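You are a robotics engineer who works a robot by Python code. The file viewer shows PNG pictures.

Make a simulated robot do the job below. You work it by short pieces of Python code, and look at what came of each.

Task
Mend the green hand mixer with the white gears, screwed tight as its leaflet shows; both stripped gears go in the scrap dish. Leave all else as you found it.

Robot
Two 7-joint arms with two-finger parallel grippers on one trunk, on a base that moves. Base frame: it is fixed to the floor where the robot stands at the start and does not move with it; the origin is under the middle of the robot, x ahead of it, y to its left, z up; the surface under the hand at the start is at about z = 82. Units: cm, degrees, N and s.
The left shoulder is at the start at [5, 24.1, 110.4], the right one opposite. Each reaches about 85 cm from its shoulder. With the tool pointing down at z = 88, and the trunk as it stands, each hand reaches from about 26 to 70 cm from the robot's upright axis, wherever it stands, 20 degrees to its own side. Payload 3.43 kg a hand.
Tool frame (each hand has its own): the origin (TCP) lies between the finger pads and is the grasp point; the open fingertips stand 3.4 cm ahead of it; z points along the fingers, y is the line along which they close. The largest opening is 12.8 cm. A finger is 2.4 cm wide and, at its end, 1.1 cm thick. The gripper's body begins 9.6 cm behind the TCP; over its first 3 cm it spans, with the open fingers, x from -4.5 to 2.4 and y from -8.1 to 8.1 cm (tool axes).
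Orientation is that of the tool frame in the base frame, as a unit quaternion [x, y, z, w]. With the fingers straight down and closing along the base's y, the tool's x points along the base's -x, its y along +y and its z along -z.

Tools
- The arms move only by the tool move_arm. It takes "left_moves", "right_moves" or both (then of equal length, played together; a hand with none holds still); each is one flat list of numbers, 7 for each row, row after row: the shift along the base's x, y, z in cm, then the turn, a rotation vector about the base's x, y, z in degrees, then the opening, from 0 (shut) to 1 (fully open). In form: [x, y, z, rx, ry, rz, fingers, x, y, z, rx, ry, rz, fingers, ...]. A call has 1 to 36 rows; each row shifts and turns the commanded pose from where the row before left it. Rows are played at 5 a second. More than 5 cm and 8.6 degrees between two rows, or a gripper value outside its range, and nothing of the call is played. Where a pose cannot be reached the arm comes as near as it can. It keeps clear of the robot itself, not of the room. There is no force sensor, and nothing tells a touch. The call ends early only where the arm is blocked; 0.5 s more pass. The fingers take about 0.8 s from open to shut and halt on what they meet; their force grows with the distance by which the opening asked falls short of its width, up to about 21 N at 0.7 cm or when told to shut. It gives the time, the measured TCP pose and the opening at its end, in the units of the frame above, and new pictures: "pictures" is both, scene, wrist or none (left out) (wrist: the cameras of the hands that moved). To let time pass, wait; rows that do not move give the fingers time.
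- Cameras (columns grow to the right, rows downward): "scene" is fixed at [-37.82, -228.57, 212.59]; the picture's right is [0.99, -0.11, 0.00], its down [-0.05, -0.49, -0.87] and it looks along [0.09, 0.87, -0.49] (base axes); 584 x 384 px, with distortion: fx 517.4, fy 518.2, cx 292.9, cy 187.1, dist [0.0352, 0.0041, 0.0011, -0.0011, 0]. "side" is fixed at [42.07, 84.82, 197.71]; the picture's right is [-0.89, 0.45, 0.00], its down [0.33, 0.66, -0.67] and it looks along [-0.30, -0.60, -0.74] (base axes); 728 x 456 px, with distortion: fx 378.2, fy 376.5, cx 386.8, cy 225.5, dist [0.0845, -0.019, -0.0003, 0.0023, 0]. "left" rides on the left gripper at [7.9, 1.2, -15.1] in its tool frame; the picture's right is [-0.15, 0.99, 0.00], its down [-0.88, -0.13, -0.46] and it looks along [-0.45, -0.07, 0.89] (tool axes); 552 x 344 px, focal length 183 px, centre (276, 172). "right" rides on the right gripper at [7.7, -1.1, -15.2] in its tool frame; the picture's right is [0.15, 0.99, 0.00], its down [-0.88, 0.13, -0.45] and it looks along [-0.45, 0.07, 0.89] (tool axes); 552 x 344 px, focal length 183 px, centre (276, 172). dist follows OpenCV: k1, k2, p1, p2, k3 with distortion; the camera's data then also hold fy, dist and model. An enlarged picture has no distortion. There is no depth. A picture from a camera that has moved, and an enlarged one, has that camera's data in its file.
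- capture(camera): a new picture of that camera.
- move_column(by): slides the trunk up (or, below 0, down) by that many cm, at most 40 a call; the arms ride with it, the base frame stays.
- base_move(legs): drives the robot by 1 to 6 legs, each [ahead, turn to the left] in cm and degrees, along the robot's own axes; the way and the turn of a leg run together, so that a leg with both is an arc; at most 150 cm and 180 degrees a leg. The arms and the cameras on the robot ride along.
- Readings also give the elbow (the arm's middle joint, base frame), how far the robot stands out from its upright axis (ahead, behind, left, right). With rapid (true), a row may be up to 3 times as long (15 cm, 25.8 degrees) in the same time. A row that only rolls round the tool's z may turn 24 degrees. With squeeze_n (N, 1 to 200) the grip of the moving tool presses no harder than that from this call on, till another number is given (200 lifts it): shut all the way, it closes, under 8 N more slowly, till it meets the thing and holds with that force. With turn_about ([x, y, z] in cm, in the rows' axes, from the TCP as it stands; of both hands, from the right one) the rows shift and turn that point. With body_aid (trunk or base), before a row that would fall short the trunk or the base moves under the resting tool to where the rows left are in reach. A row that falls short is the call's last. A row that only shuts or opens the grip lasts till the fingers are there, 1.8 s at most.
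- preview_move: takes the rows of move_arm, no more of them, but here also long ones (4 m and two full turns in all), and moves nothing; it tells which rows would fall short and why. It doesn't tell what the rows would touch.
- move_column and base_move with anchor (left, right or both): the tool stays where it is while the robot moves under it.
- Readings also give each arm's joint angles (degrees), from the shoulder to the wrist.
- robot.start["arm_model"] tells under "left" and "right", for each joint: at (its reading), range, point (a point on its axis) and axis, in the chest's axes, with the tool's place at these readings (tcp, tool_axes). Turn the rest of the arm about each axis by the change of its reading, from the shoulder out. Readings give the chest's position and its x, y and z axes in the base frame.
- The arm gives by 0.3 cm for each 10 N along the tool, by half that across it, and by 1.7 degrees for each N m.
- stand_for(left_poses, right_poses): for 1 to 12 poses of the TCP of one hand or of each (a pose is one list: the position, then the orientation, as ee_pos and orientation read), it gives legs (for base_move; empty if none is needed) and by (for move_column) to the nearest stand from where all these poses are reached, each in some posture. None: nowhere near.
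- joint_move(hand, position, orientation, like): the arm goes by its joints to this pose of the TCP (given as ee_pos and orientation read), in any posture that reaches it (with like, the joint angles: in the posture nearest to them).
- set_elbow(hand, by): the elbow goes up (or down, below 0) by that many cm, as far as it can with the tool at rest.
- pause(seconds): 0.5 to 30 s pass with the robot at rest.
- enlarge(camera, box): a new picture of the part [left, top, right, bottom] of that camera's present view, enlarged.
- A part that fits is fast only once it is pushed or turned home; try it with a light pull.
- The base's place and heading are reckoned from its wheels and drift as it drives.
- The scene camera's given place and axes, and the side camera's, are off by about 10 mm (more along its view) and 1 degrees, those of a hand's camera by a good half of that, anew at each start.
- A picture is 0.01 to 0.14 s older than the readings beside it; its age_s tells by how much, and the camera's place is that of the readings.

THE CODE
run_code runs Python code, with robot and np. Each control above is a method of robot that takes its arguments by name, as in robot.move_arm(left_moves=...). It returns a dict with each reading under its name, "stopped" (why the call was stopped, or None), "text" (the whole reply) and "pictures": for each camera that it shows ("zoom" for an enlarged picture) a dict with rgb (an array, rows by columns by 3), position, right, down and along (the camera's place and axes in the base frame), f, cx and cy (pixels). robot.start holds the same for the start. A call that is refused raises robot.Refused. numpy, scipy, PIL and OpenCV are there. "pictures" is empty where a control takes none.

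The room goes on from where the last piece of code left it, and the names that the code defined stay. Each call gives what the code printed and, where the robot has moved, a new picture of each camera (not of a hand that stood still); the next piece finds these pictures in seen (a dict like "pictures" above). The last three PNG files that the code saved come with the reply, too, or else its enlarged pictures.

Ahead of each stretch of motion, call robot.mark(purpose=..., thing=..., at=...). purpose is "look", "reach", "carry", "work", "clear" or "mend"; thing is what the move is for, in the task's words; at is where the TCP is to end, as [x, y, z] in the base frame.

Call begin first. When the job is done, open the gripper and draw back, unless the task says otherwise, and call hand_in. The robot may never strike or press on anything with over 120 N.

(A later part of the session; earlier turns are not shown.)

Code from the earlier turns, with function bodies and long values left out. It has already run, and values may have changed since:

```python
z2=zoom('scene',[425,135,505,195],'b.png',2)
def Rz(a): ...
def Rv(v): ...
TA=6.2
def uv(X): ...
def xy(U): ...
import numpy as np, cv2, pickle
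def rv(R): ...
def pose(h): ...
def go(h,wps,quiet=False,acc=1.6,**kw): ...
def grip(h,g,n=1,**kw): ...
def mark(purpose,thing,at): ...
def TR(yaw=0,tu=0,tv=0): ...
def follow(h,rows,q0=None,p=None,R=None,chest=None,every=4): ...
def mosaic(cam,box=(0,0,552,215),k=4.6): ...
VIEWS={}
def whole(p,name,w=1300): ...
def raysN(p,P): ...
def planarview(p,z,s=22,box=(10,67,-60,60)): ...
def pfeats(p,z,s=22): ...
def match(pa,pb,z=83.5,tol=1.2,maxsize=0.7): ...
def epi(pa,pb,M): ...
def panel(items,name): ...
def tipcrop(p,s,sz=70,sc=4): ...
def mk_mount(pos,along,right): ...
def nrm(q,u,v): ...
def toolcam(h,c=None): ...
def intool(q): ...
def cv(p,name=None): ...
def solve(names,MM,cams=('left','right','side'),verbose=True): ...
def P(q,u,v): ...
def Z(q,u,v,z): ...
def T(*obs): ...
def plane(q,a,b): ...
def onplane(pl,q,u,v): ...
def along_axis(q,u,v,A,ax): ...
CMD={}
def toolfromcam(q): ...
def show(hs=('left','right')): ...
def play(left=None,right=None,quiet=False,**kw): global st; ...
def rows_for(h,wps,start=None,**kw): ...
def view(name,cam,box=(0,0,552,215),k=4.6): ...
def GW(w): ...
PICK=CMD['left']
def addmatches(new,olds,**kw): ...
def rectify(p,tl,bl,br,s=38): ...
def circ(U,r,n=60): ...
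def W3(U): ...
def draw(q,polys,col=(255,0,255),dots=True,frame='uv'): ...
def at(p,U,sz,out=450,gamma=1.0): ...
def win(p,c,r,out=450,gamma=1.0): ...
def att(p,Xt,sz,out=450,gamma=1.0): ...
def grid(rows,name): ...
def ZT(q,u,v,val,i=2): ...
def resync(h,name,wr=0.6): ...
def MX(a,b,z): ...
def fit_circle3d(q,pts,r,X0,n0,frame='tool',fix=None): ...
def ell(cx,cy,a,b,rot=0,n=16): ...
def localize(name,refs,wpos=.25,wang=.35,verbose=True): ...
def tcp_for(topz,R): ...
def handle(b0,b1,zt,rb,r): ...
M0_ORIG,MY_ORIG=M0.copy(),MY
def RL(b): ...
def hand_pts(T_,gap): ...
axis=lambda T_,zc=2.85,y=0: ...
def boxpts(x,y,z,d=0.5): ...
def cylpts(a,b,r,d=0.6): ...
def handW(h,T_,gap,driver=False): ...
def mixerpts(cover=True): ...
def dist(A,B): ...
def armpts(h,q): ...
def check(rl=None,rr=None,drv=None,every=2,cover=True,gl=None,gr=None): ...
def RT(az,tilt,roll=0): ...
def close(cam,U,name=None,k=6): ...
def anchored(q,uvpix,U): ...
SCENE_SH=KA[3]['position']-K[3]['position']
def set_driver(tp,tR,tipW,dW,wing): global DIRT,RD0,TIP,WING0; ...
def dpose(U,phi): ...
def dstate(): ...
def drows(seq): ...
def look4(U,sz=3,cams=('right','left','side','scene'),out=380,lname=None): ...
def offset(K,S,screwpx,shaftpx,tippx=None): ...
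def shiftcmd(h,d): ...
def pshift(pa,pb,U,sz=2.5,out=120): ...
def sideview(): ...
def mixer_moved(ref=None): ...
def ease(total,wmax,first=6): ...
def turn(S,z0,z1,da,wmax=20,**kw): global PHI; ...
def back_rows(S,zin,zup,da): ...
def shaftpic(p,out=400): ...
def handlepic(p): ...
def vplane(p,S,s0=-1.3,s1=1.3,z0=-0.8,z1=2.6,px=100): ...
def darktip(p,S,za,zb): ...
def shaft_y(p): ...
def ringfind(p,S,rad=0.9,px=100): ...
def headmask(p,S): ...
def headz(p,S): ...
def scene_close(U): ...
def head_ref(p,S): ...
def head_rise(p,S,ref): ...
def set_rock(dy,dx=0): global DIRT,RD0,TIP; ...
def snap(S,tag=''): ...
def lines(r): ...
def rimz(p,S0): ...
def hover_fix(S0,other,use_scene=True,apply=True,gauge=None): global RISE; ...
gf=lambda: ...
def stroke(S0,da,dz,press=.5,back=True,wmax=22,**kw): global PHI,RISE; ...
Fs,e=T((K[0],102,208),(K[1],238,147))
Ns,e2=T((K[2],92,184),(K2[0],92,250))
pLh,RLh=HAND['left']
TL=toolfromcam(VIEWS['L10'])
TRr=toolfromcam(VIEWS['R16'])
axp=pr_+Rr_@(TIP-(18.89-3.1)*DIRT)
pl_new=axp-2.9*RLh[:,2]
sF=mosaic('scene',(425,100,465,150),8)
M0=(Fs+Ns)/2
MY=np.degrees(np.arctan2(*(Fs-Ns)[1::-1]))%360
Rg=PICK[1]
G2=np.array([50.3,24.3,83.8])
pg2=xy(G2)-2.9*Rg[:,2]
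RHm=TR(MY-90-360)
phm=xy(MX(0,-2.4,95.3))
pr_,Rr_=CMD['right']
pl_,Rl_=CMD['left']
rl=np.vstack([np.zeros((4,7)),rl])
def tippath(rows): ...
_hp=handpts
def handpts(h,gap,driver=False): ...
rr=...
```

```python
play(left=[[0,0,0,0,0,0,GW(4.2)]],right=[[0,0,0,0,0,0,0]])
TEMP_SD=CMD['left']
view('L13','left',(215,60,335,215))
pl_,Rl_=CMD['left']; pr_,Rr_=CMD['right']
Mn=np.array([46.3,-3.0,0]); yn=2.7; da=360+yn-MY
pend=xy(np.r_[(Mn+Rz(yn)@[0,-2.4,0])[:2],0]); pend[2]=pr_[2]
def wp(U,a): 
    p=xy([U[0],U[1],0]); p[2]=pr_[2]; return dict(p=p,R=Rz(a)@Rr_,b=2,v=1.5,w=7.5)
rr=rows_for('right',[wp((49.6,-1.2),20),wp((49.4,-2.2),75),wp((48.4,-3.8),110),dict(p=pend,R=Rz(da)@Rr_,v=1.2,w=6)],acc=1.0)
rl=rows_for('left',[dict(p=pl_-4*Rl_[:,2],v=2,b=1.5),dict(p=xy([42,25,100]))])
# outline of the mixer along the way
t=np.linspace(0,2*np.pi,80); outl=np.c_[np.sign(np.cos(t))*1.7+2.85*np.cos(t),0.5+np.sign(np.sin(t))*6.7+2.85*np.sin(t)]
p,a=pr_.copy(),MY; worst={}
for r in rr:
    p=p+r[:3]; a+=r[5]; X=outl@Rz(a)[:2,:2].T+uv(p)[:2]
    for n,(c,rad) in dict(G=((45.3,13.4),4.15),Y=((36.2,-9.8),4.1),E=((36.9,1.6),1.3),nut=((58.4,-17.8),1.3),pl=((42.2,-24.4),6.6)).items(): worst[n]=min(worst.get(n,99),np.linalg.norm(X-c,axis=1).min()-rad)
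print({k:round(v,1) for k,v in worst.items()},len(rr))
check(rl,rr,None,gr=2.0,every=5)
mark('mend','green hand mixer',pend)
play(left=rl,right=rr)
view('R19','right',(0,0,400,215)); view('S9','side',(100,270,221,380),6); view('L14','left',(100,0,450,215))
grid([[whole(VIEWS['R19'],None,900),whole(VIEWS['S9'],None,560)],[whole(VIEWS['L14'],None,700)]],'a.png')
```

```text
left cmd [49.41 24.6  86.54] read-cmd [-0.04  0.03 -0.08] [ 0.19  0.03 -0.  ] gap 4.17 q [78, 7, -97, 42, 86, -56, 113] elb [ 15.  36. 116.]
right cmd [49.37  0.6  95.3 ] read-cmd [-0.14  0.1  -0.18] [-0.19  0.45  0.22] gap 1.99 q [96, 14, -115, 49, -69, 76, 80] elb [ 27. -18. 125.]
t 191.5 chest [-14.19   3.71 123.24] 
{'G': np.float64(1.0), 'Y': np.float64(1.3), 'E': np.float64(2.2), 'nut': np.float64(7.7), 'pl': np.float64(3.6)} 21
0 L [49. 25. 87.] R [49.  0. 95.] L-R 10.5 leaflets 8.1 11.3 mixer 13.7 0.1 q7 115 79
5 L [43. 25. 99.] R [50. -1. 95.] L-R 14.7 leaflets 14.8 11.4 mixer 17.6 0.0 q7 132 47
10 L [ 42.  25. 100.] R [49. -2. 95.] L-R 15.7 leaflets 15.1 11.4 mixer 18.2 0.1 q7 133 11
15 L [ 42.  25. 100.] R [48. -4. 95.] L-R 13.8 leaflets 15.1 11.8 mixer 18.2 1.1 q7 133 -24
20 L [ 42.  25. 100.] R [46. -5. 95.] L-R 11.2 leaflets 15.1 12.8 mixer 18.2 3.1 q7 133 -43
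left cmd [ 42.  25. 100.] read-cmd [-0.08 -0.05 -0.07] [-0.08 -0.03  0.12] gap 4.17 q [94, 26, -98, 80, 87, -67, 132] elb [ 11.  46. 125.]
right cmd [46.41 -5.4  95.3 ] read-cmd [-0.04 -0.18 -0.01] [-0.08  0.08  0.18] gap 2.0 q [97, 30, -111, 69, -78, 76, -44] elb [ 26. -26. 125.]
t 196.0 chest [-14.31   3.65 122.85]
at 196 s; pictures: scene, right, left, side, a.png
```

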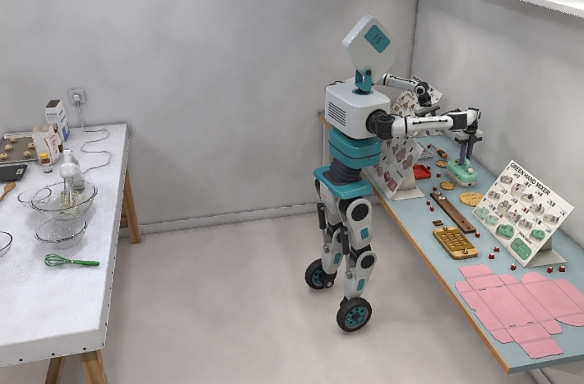

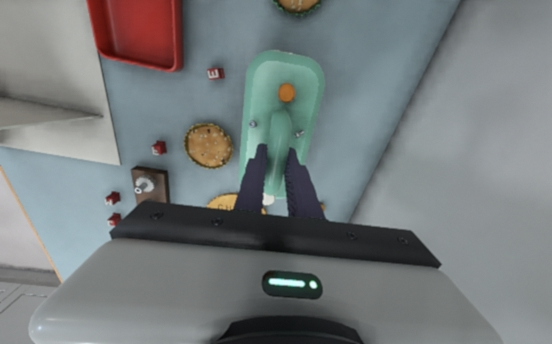

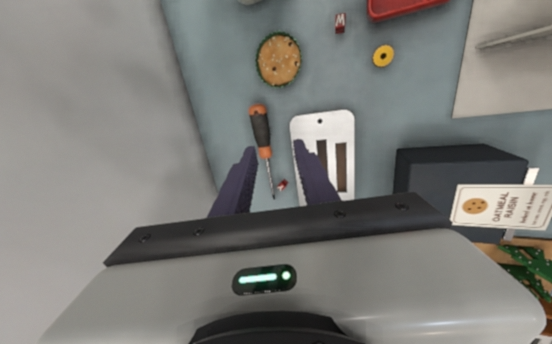

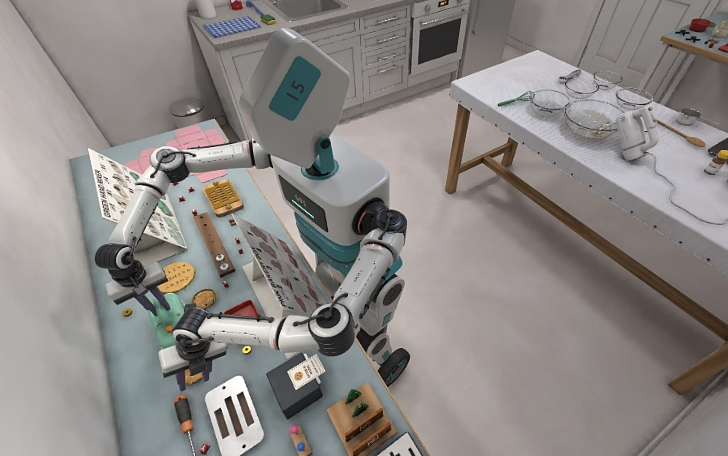

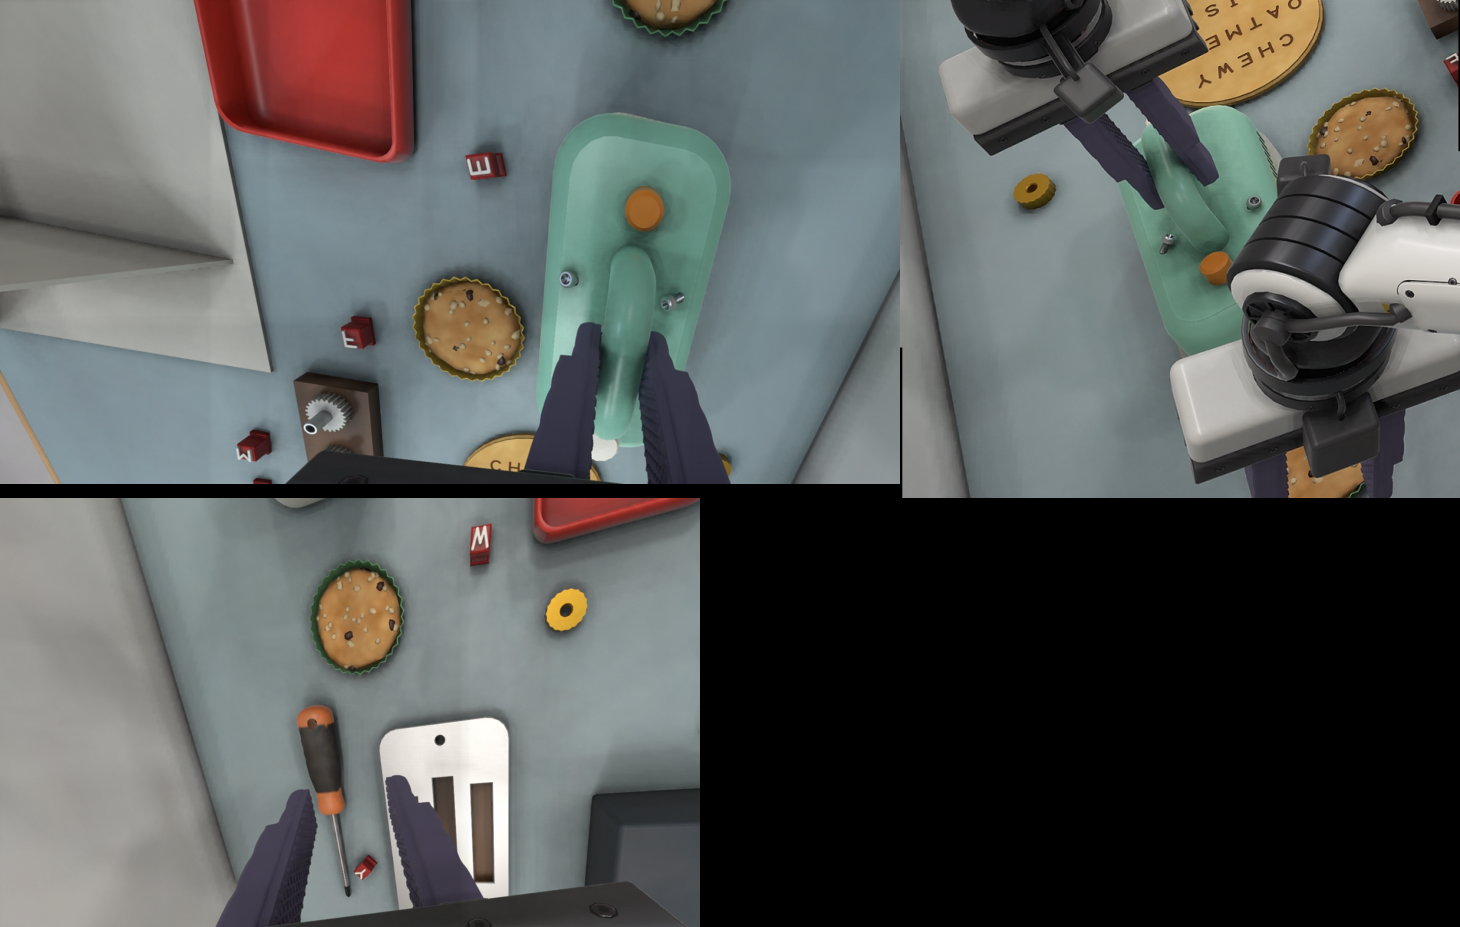

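```python
addmatches('R19',['R1','R2','S2','R11','R12','R14','R10']); localize('R19',['R1','R2','S2','R11','R12','R14','R10'])
M0=Mn+[0,0,89.2]; MY=yn
pr=close('right',M0,'R19'); sd_=close('side',M0); sc_=scene_close(M0)
grid([[at(pr,MX(2.7,0,89.2),3.5,500,.8),at(sd_,MX(2.7,0,89.2),3.5,500,.8),at(pr,MX(-2.9,0,89.2),3.5,500,.8)]],'a.png')
grid([[at(sc_,MX(0,-3,87),22,900,.8),at(sd_,MX(0,-3,87),20,700,.8)]],'b.png')
```

```text
R19 {'R1': 20, 'R2': 79, 'S2': 51, 'R11': 85, 'R12': 46, 'R14': 15, 'R10': 55}
adj R19 [-0.09  0.03 -0.12 -0.03  0.02 -0.03] sd [0.04 0.06 0.03 0.11 0.08 0.04]
at 196 s; pictures: a.png, b.png
```

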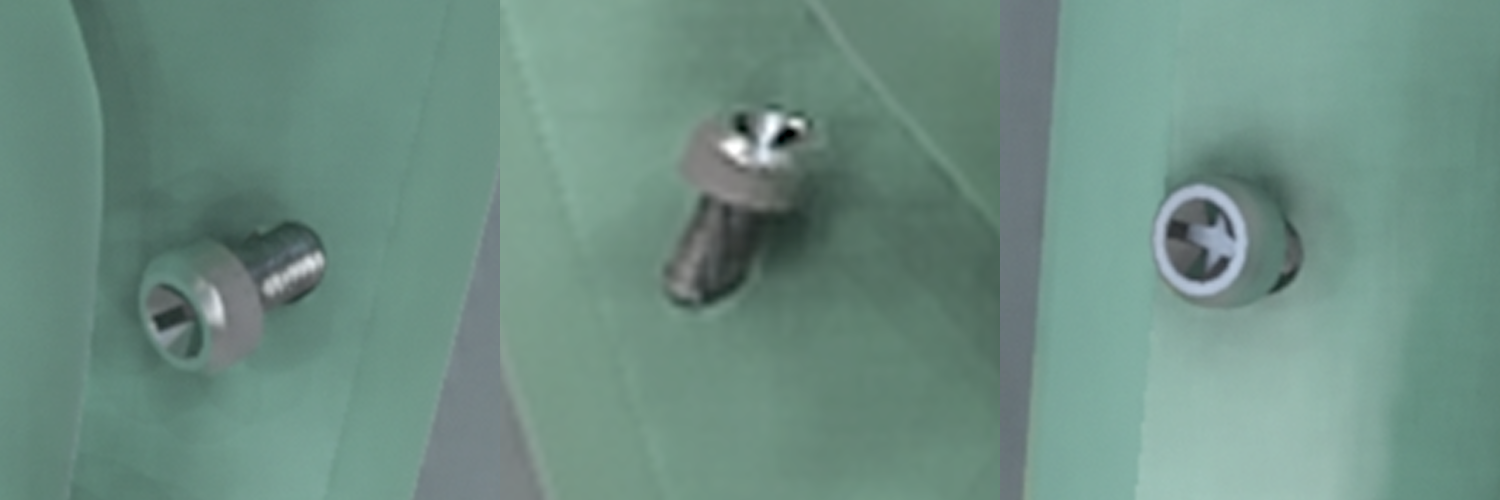

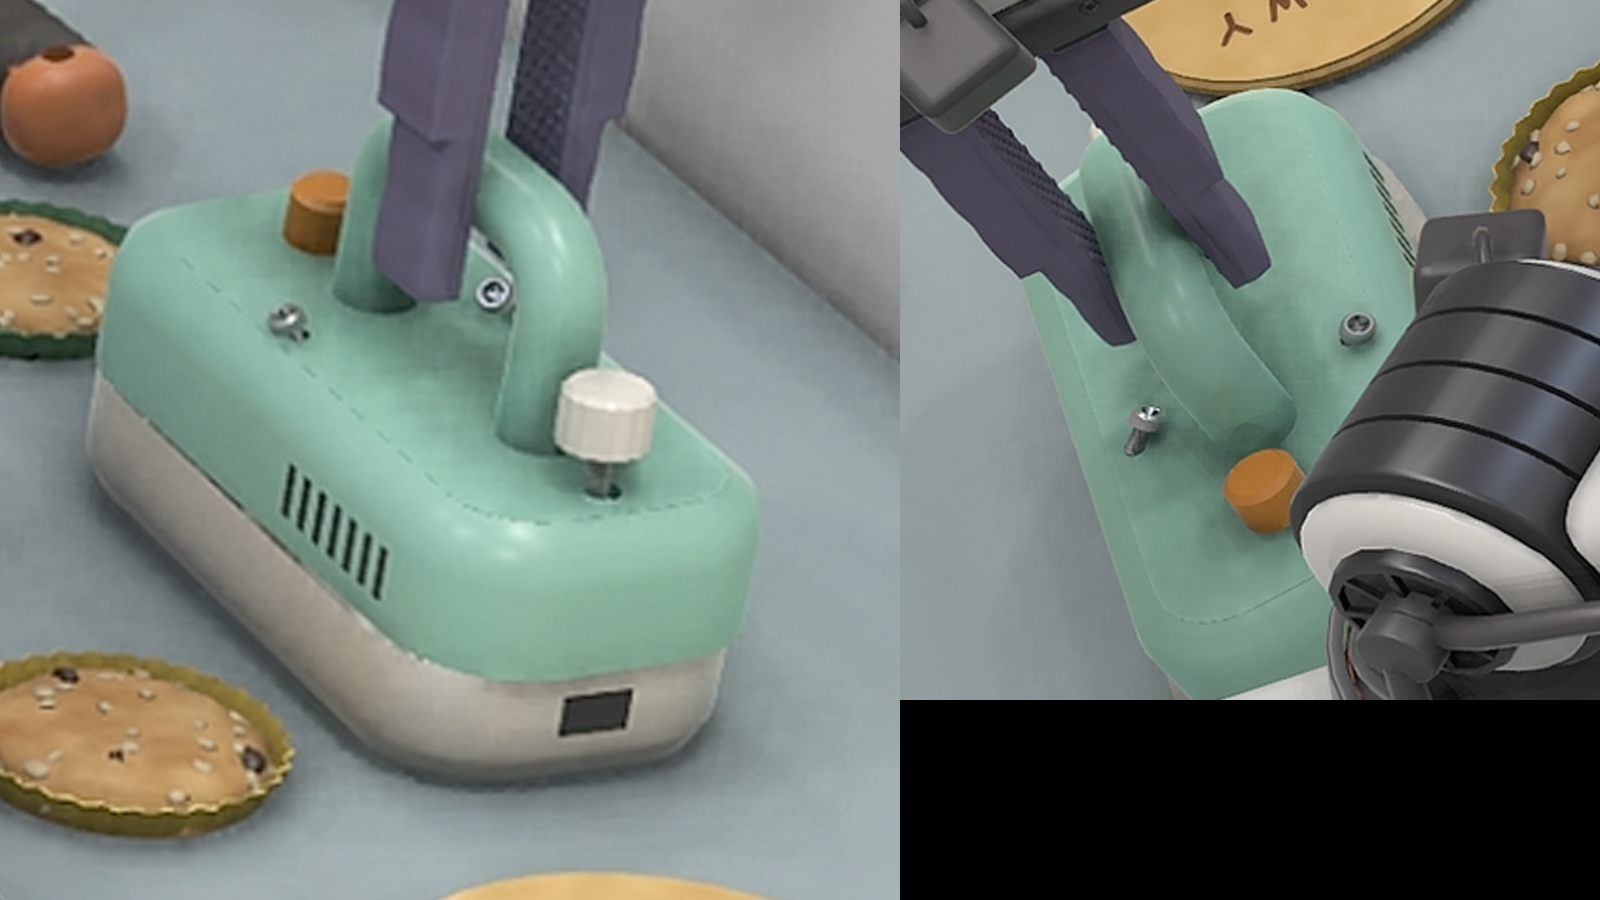

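```python
z2['cam']='scene'; z2s=dict(z2); z2s['position']=z2['position']+SCENE_SH
def toM(U,M=None,Y=None):
    M=M0 if M is None else M; Y=MY if Y is None else Y
    return np.r_[(Rz(-Y)@(np.array(U,float)-M))[:2],U[2]]
def onb(q,u,v,b,M,Y,i=1):
    o,d=P(q,u,v); o=toM(uv(o),M,Y); d=Rz(-Y-TA)@d; return o+d*(b-o[i])/d[i]
print('socket at start',[onb(z2s,u/2,v/2,-11.4,M0_ORIG,MY_ORIG) for u,v in [(719,622),(759,616),(757,640),(716,646)]])
print('vent at start',[onb(z2s,u/2,v/2,-4.5,M0_ORIG,MY_ORIG,0) for u,v in [(540,482),(599,530)]], 'screws',Z(z2s,541/2,395/2,89.18),Z(z2s,667/2,377/2,89.18))
cc=at(sc_,MX(0,-3,87),22,900,.8)
def outline(z,ins=0,M=None,Y=None,b0=-11.4,b1=7.6,r=2.85):
    M=M0 if M is None else M; Y=MY if Y is None else Y; t=np.linspace(0,2*np.pi,48,endpoint=False)+.01
    Pn=np.c_[np.sign(np.cos(t))*(4.5-r)+(r-ins)*np.cos(t),(b0+b1)/2+np.sign(np.sin(t))*((b1-b0)/2-r)+(r-ins)*np.sin(t),0*t]
    Pn=np.vstack([Pn]+[np.linspace(Pn[i],Pn[(i+1)%48],12)[1:-1] for i in (11,23,35,47)])
    return Pn@Rz(Y).T+[M[0],M[1],z]
v0=[at(VIEWS['S2'],[49.5,-5,86],22,700),at(z2s,[49.5,-5,86],24,700),at(VIEWS['R2'],[49.5,-5,86],24,700)]
grid([[draw(v,[outline(85.0,0,M0_ORIG,MY_ORIG),outline(88.82,1.0,M0_ORIG,MY_ORIG)]) for v in v0[:2]]],'a.png')
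cr2=at(VIEWS['R19'],MX(0,0,86),22,700)
grid([[draw(cc,[outline(85.0),outline(88.82,1.0)]),draw(cr2,[outline(85.0),outline(88.82,1.0)])]],'b.png')
```

```text
socket at start [array([ -1.  , -11.4 ,  84.55]), array([  0.79, -11.4 ,  84.56]), array([  0.92, -11.4 ,  83.46]), array([ -0.92, -11.4 ,  83.45])]
vent at start [array([-4.5 , -3.2 , 87.15]), array([-4.5 , -7.57, 87.2 ])] screws [46.77 -3.19 89.18] [52.61 -2.81 89.18]
at 196 s; pictures: a.png, b.png
```

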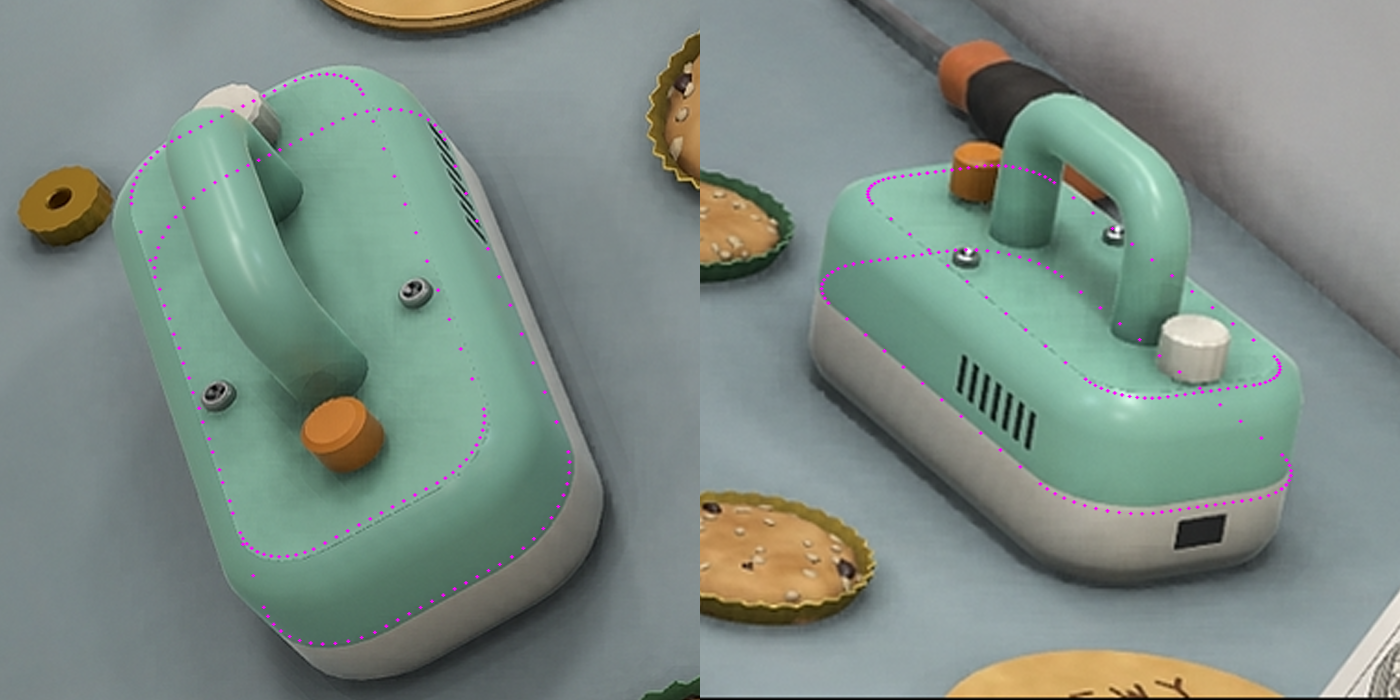

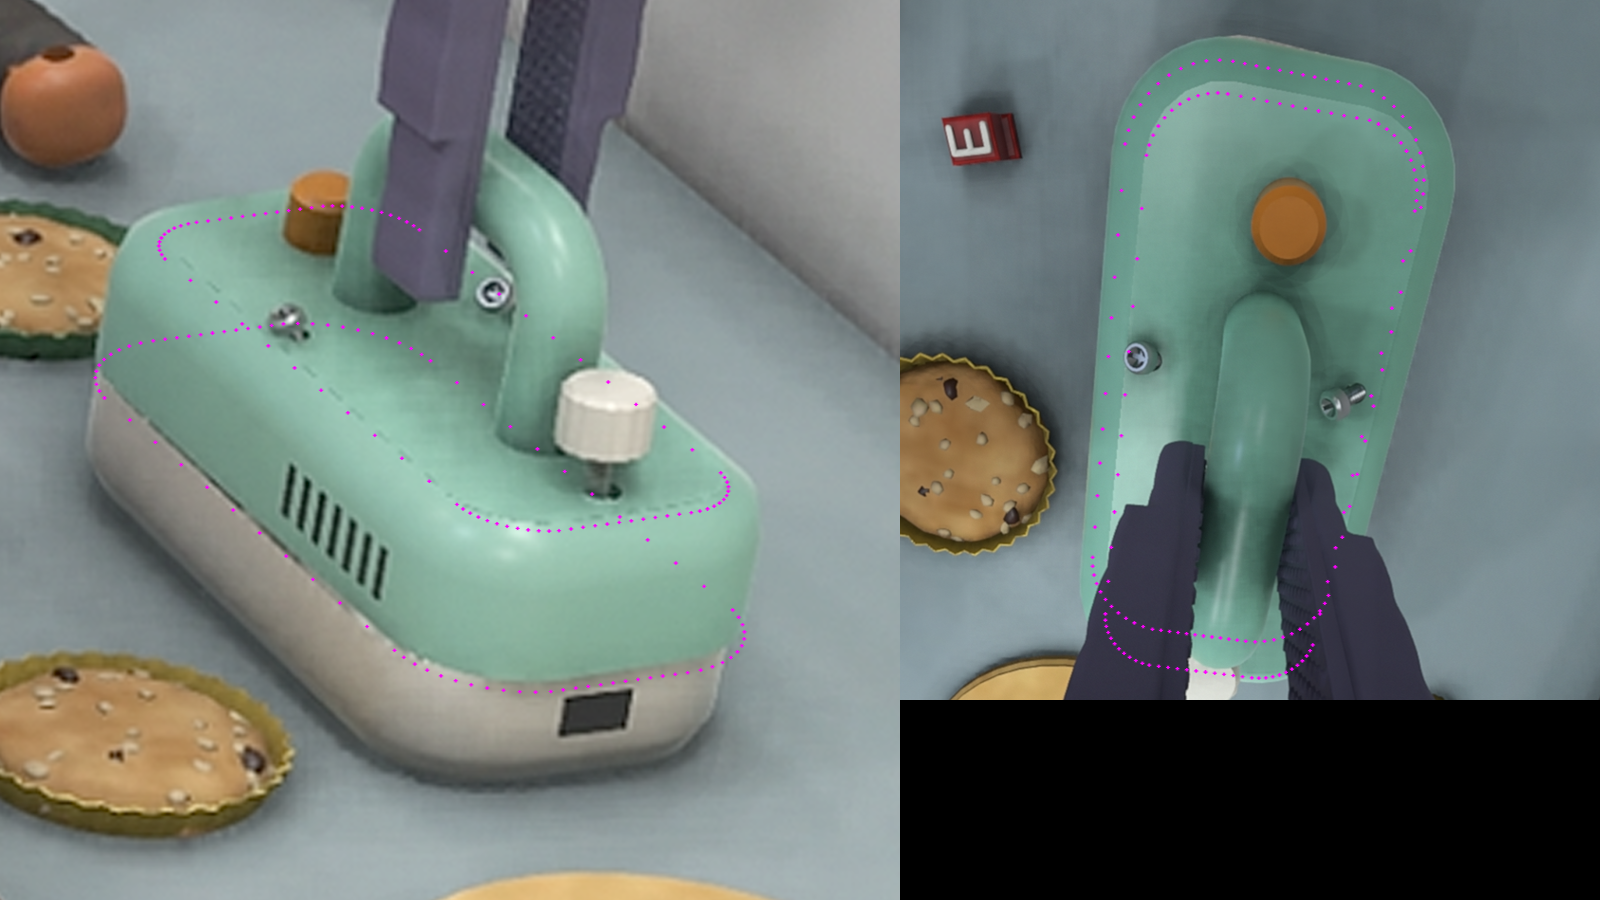

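```python
import os,glob
for f in sorted(glob.glob('/workdir/lib*.py'),key=lambda s:int(''.join(c for c in os.path.basename(s) if c.isdigit()))):
    print('#####',f,os.path.getsize(f))
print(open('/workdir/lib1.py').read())
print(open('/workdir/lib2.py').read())
```

```text
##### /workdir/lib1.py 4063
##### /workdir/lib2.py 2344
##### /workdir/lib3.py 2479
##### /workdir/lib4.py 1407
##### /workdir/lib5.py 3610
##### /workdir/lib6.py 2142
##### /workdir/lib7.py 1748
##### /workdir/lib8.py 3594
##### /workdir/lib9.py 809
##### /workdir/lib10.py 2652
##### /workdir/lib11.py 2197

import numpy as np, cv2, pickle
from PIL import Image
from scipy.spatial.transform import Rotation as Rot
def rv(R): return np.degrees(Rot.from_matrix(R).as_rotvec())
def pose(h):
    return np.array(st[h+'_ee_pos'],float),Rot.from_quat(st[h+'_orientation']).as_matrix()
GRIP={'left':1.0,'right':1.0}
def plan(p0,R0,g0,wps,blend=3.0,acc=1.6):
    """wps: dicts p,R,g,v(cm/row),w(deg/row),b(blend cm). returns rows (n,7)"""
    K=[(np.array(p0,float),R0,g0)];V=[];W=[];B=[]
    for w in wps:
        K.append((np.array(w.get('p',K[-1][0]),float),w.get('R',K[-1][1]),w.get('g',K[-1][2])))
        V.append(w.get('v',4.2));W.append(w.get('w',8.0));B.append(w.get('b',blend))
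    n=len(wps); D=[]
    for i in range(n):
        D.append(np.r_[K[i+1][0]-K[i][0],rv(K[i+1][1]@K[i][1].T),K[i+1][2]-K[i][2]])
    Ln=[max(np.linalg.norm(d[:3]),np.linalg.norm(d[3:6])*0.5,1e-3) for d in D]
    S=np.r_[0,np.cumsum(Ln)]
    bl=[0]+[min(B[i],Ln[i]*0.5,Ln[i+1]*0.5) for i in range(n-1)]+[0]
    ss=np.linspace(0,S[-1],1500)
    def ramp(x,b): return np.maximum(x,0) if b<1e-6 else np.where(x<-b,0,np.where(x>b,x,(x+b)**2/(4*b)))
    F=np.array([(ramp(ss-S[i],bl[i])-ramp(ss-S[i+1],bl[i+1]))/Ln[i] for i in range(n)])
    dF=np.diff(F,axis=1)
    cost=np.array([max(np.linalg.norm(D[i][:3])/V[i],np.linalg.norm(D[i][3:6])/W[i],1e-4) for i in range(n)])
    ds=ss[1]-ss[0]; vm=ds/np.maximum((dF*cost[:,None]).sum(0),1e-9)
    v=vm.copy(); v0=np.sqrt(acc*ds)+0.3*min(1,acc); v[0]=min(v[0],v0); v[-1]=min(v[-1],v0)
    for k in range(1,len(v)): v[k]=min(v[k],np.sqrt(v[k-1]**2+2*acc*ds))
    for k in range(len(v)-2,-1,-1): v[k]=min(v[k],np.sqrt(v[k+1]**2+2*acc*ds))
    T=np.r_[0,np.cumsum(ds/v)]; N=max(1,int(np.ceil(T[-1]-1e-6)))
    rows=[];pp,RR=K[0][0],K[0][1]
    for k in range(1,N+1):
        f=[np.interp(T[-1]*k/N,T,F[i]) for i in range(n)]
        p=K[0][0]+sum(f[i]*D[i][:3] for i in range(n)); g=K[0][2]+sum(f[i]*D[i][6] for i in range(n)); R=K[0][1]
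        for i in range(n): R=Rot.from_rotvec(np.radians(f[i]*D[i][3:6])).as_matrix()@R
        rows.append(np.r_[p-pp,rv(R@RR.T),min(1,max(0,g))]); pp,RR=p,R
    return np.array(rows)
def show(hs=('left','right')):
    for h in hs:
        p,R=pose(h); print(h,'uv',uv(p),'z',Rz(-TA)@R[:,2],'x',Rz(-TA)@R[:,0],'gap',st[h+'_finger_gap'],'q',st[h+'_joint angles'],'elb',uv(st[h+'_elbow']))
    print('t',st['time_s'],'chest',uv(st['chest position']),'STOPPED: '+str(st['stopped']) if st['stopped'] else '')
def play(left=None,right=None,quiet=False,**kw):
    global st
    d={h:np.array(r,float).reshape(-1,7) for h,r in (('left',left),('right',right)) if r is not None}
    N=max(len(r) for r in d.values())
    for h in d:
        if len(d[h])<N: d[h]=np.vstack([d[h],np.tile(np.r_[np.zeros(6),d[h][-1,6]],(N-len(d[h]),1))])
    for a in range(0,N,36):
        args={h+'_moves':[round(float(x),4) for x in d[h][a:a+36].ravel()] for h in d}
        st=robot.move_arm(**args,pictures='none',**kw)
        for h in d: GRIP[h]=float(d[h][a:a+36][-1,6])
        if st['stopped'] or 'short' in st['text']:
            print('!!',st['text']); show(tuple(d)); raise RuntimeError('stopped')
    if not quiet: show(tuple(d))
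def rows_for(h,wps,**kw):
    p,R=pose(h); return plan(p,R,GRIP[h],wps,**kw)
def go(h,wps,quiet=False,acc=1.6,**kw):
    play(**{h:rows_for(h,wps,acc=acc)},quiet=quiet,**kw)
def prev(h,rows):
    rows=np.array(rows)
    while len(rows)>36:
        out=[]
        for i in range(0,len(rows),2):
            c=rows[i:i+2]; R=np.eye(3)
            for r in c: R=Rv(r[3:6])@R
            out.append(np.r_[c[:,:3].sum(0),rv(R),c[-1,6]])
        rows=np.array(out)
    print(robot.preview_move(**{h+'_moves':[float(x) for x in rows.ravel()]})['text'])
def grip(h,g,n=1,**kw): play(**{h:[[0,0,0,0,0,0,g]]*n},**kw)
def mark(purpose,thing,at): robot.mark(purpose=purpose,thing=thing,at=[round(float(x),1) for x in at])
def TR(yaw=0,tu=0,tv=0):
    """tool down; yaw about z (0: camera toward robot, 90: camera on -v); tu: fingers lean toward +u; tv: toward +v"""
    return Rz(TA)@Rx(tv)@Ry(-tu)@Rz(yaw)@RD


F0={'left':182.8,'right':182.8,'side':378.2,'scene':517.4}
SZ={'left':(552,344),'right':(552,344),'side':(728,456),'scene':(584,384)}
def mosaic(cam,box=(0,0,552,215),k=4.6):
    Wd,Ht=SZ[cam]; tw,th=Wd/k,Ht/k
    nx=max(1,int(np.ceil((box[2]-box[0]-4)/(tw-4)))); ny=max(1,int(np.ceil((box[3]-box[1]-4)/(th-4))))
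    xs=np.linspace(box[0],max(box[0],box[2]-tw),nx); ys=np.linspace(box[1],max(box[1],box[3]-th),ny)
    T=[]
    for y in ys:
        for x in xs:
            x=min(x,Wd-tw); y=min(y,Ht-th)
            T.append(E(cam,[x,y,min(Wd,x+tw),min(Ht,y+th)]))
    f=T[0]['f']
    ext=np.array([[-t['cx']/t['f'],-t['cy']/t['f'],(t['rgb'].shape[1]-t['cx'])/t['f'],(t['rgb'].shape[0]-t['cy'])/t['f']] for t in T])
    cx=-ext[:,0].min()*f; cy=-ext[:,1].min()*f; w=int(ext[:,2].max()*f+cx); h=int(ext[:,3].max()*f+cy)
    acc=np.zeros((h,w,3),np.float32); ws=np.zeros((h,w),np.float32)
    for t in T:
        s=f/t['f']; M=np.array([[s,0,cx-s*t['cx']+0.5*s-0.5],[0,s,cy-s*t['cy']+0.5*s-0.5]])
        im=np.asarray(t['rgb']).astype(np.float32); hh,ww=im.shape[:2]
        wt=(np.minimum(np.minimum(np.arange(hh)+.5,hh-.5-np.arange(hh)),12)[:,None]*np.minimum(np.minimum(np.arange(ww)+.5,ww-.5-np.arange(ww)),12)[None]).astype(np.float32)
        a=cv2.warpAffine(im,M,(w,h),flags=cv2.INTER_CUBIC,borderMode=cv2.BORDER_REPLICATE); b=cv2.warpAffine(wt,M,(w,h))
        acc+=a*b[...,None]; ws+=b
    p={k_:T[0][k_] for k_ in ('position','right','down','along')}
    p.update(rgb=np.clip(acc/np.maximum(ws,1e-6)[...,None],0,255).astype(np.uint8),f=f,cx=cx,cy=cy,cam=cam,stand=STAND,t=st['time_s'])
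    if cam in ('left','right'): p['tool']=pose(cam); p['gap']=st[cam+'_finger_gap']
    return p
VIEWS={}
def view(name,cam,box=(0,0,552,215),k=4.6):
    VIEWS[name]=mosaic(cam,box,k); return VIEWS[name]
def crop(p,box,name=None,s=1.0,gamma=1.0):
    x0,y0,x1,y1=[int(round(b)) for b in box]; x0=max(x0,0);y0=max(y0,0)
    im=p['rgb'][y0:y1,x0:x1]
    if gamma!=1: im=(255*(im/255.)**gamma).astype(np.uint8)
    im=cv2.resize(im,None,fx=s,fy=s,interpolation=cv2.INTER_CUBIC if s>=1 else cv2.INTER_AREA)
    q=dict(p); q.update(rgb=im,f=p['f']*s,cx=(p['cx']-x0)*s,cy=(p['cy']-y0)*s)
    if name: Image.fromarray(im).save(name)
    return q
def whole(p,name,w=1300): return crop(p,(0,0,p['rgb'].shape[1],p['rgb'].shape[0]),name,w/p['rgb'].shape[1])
at 196 s; pictures: none, as the robot has not moved
```

```python
import inspect
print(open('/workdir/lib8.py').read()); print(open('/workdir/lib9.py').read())
print(list(VIEWS.keys()))
show()
print(M0,MY)
v1=view('c0r','right',box=(0,0,552,344),k=3); whole(v1,'/workdir/a.png',1300)
v2=view('c0l','left',box=(0,0,552,344),k=3); whole(v2,'/workdir/b.png',1300)
ps=scene_close(MX(0,-3,87)); pd_=close('side',MX(0,-3,87))
grid([[at(ps,MX(0,-3,87),22,650),at(pd_,MX(0,-3,87),26,650)]],'/workdir/c.png')
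```

```text
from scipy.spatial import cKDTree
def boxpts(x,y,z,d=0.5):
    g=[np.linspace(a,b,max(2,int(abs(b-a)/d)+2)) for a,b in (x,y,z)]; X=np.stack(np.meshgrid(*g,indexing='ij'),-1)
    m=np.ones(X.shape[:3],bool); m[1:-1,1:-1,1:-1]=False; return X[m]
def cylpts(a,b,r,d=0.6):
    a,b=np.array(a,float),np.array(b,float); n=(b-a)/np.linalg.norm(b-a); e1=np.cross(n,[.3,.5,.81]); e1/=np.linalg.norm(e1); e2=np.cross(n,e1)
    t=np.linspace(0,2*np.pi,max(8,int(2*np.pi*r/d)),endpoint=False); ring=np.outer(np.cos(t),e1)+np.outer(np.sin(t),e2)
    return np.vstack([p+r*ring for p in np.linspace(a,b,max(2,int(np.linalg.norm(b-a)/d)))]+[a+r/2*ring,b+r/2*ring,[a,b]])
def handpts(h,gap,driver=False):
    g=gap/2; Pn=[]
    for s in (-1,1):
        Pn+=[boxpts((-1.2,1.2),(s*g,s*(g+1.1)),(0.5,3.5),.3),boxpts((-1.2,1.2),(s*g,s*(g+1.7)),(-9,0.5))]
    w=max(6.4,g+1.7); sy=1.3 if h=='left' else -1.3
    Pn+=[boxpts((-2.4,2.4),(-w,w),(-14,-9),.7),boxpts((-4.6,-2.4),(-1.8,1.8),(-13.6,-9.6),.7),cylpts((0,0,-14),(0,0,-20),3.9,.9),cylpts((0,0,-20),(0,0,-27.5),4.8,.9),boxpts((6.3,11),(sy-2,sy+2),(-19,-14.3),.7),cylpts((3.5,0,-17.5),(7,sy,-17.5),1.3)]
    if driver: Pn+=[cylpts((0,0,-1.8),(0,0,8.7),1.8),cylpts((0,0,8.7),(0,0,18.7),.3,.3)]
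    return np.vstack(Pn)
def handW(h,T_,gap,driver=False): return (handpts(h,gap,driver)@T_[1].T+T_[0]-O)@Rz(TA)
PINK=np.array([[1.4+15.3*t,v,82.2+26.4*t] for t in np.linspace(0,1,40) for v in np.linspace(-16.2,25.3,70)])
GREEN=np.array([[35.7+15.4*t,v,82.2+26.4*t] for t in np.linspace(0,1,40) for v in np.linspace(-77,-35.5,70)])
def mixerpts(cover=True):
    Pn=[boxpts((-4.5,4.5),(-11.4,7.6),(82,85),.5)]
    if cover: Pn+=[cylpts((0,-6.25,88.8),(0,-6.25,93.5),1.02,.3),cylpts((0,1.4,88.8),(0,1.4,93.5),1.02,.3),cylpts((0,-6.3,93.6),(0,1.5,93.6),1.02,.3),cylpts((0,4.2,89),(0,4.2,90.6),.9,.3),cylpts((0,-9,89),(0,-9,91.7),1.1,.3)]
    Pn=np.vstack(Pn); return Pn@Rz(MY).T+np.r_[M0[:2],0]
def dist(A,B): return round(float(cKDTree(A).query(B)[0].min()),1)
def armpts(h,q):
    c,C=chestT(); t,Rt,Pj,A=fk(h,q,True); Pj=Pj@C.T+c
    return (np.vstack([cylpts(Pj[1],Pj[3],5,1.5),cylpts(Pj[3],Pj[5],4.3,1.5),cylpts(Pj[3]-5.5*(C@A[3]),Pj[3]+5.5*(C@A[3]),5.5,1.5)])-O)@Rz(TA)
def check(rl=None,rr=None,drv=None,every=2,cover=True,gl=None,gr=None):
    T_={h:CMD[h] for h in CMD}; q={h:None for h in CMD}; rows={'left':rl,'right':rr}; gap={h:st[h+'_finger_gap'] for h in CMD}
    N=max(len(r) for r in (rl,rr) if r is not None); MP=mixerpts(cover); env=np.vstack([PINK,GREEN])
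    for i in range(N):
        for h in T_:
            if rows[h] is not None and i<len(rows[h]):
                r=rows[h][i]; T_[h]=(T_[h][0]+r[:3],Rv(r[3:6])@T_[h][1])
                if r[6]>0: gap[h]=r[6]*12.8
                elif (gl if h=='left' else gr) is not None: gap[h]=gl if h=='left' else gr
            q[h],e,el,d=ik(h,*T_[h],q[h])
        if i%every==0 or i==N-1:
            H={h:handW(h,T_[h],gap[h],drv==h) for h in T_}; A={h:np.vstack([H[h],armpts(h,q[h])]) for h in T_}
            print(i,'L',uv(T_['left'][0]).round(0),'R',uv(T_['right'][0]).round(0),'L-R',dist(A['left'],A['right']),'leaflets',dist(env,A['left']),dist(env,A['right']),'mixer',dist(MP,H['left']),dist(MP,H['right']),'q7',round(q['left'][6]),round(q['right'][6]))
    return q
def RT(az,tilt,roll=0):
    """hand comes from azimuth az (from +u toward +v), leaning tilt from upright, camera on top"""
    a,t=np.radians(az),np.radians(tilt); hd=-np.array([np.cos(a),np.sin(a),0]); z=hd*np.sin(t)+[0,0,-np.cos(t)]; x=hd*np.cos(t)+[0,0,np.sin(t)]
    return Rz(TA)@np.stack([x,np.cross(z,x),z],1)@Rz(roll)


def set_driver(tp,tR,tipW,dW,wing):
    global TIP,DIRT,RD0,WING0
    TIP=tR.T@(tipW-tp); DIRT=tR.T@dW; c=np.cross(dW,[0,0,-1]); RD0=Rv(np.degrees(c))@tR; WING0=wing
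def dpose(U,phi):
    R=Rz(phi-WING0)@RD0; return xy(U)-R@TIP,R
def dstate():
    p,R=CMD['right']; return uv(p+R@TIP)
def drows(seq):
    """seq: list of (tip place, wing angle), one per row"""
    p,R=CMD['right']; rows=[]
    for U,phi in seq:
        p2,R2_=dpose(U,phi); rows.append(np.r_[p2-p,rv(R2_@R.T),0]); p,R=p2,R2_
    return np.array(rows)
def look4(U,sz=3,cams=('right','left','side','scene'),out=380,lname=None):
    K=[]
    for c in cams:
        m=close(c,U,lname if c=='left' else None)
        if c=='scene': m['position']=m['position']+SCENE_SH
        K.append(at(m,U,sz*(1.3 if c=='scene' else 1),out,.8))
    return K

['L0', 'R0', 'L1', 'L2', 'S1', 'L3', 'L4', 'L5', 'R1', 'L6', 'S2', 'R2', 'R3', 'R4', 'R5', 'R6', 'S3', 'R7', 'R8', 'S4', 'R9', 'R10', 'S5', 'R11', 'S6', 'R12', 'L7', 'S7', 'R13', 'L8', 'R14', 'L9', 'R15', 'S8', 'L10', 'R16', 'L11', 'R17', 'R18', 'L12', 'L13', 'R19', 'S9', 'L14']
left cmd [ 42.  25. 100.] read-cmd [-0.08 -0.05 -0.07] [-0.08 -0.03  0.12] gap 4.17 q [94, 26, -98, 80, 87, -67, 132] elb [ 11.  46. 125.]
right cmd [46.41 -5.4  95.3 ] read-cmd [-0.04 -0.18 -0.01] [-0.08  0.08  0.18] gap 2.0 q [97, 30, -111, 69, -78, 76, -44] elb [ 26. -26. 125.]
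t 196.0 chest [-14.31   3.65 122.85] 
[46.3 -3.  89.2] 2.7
at 196 s; pictures: a.png, b.png, c.png
```

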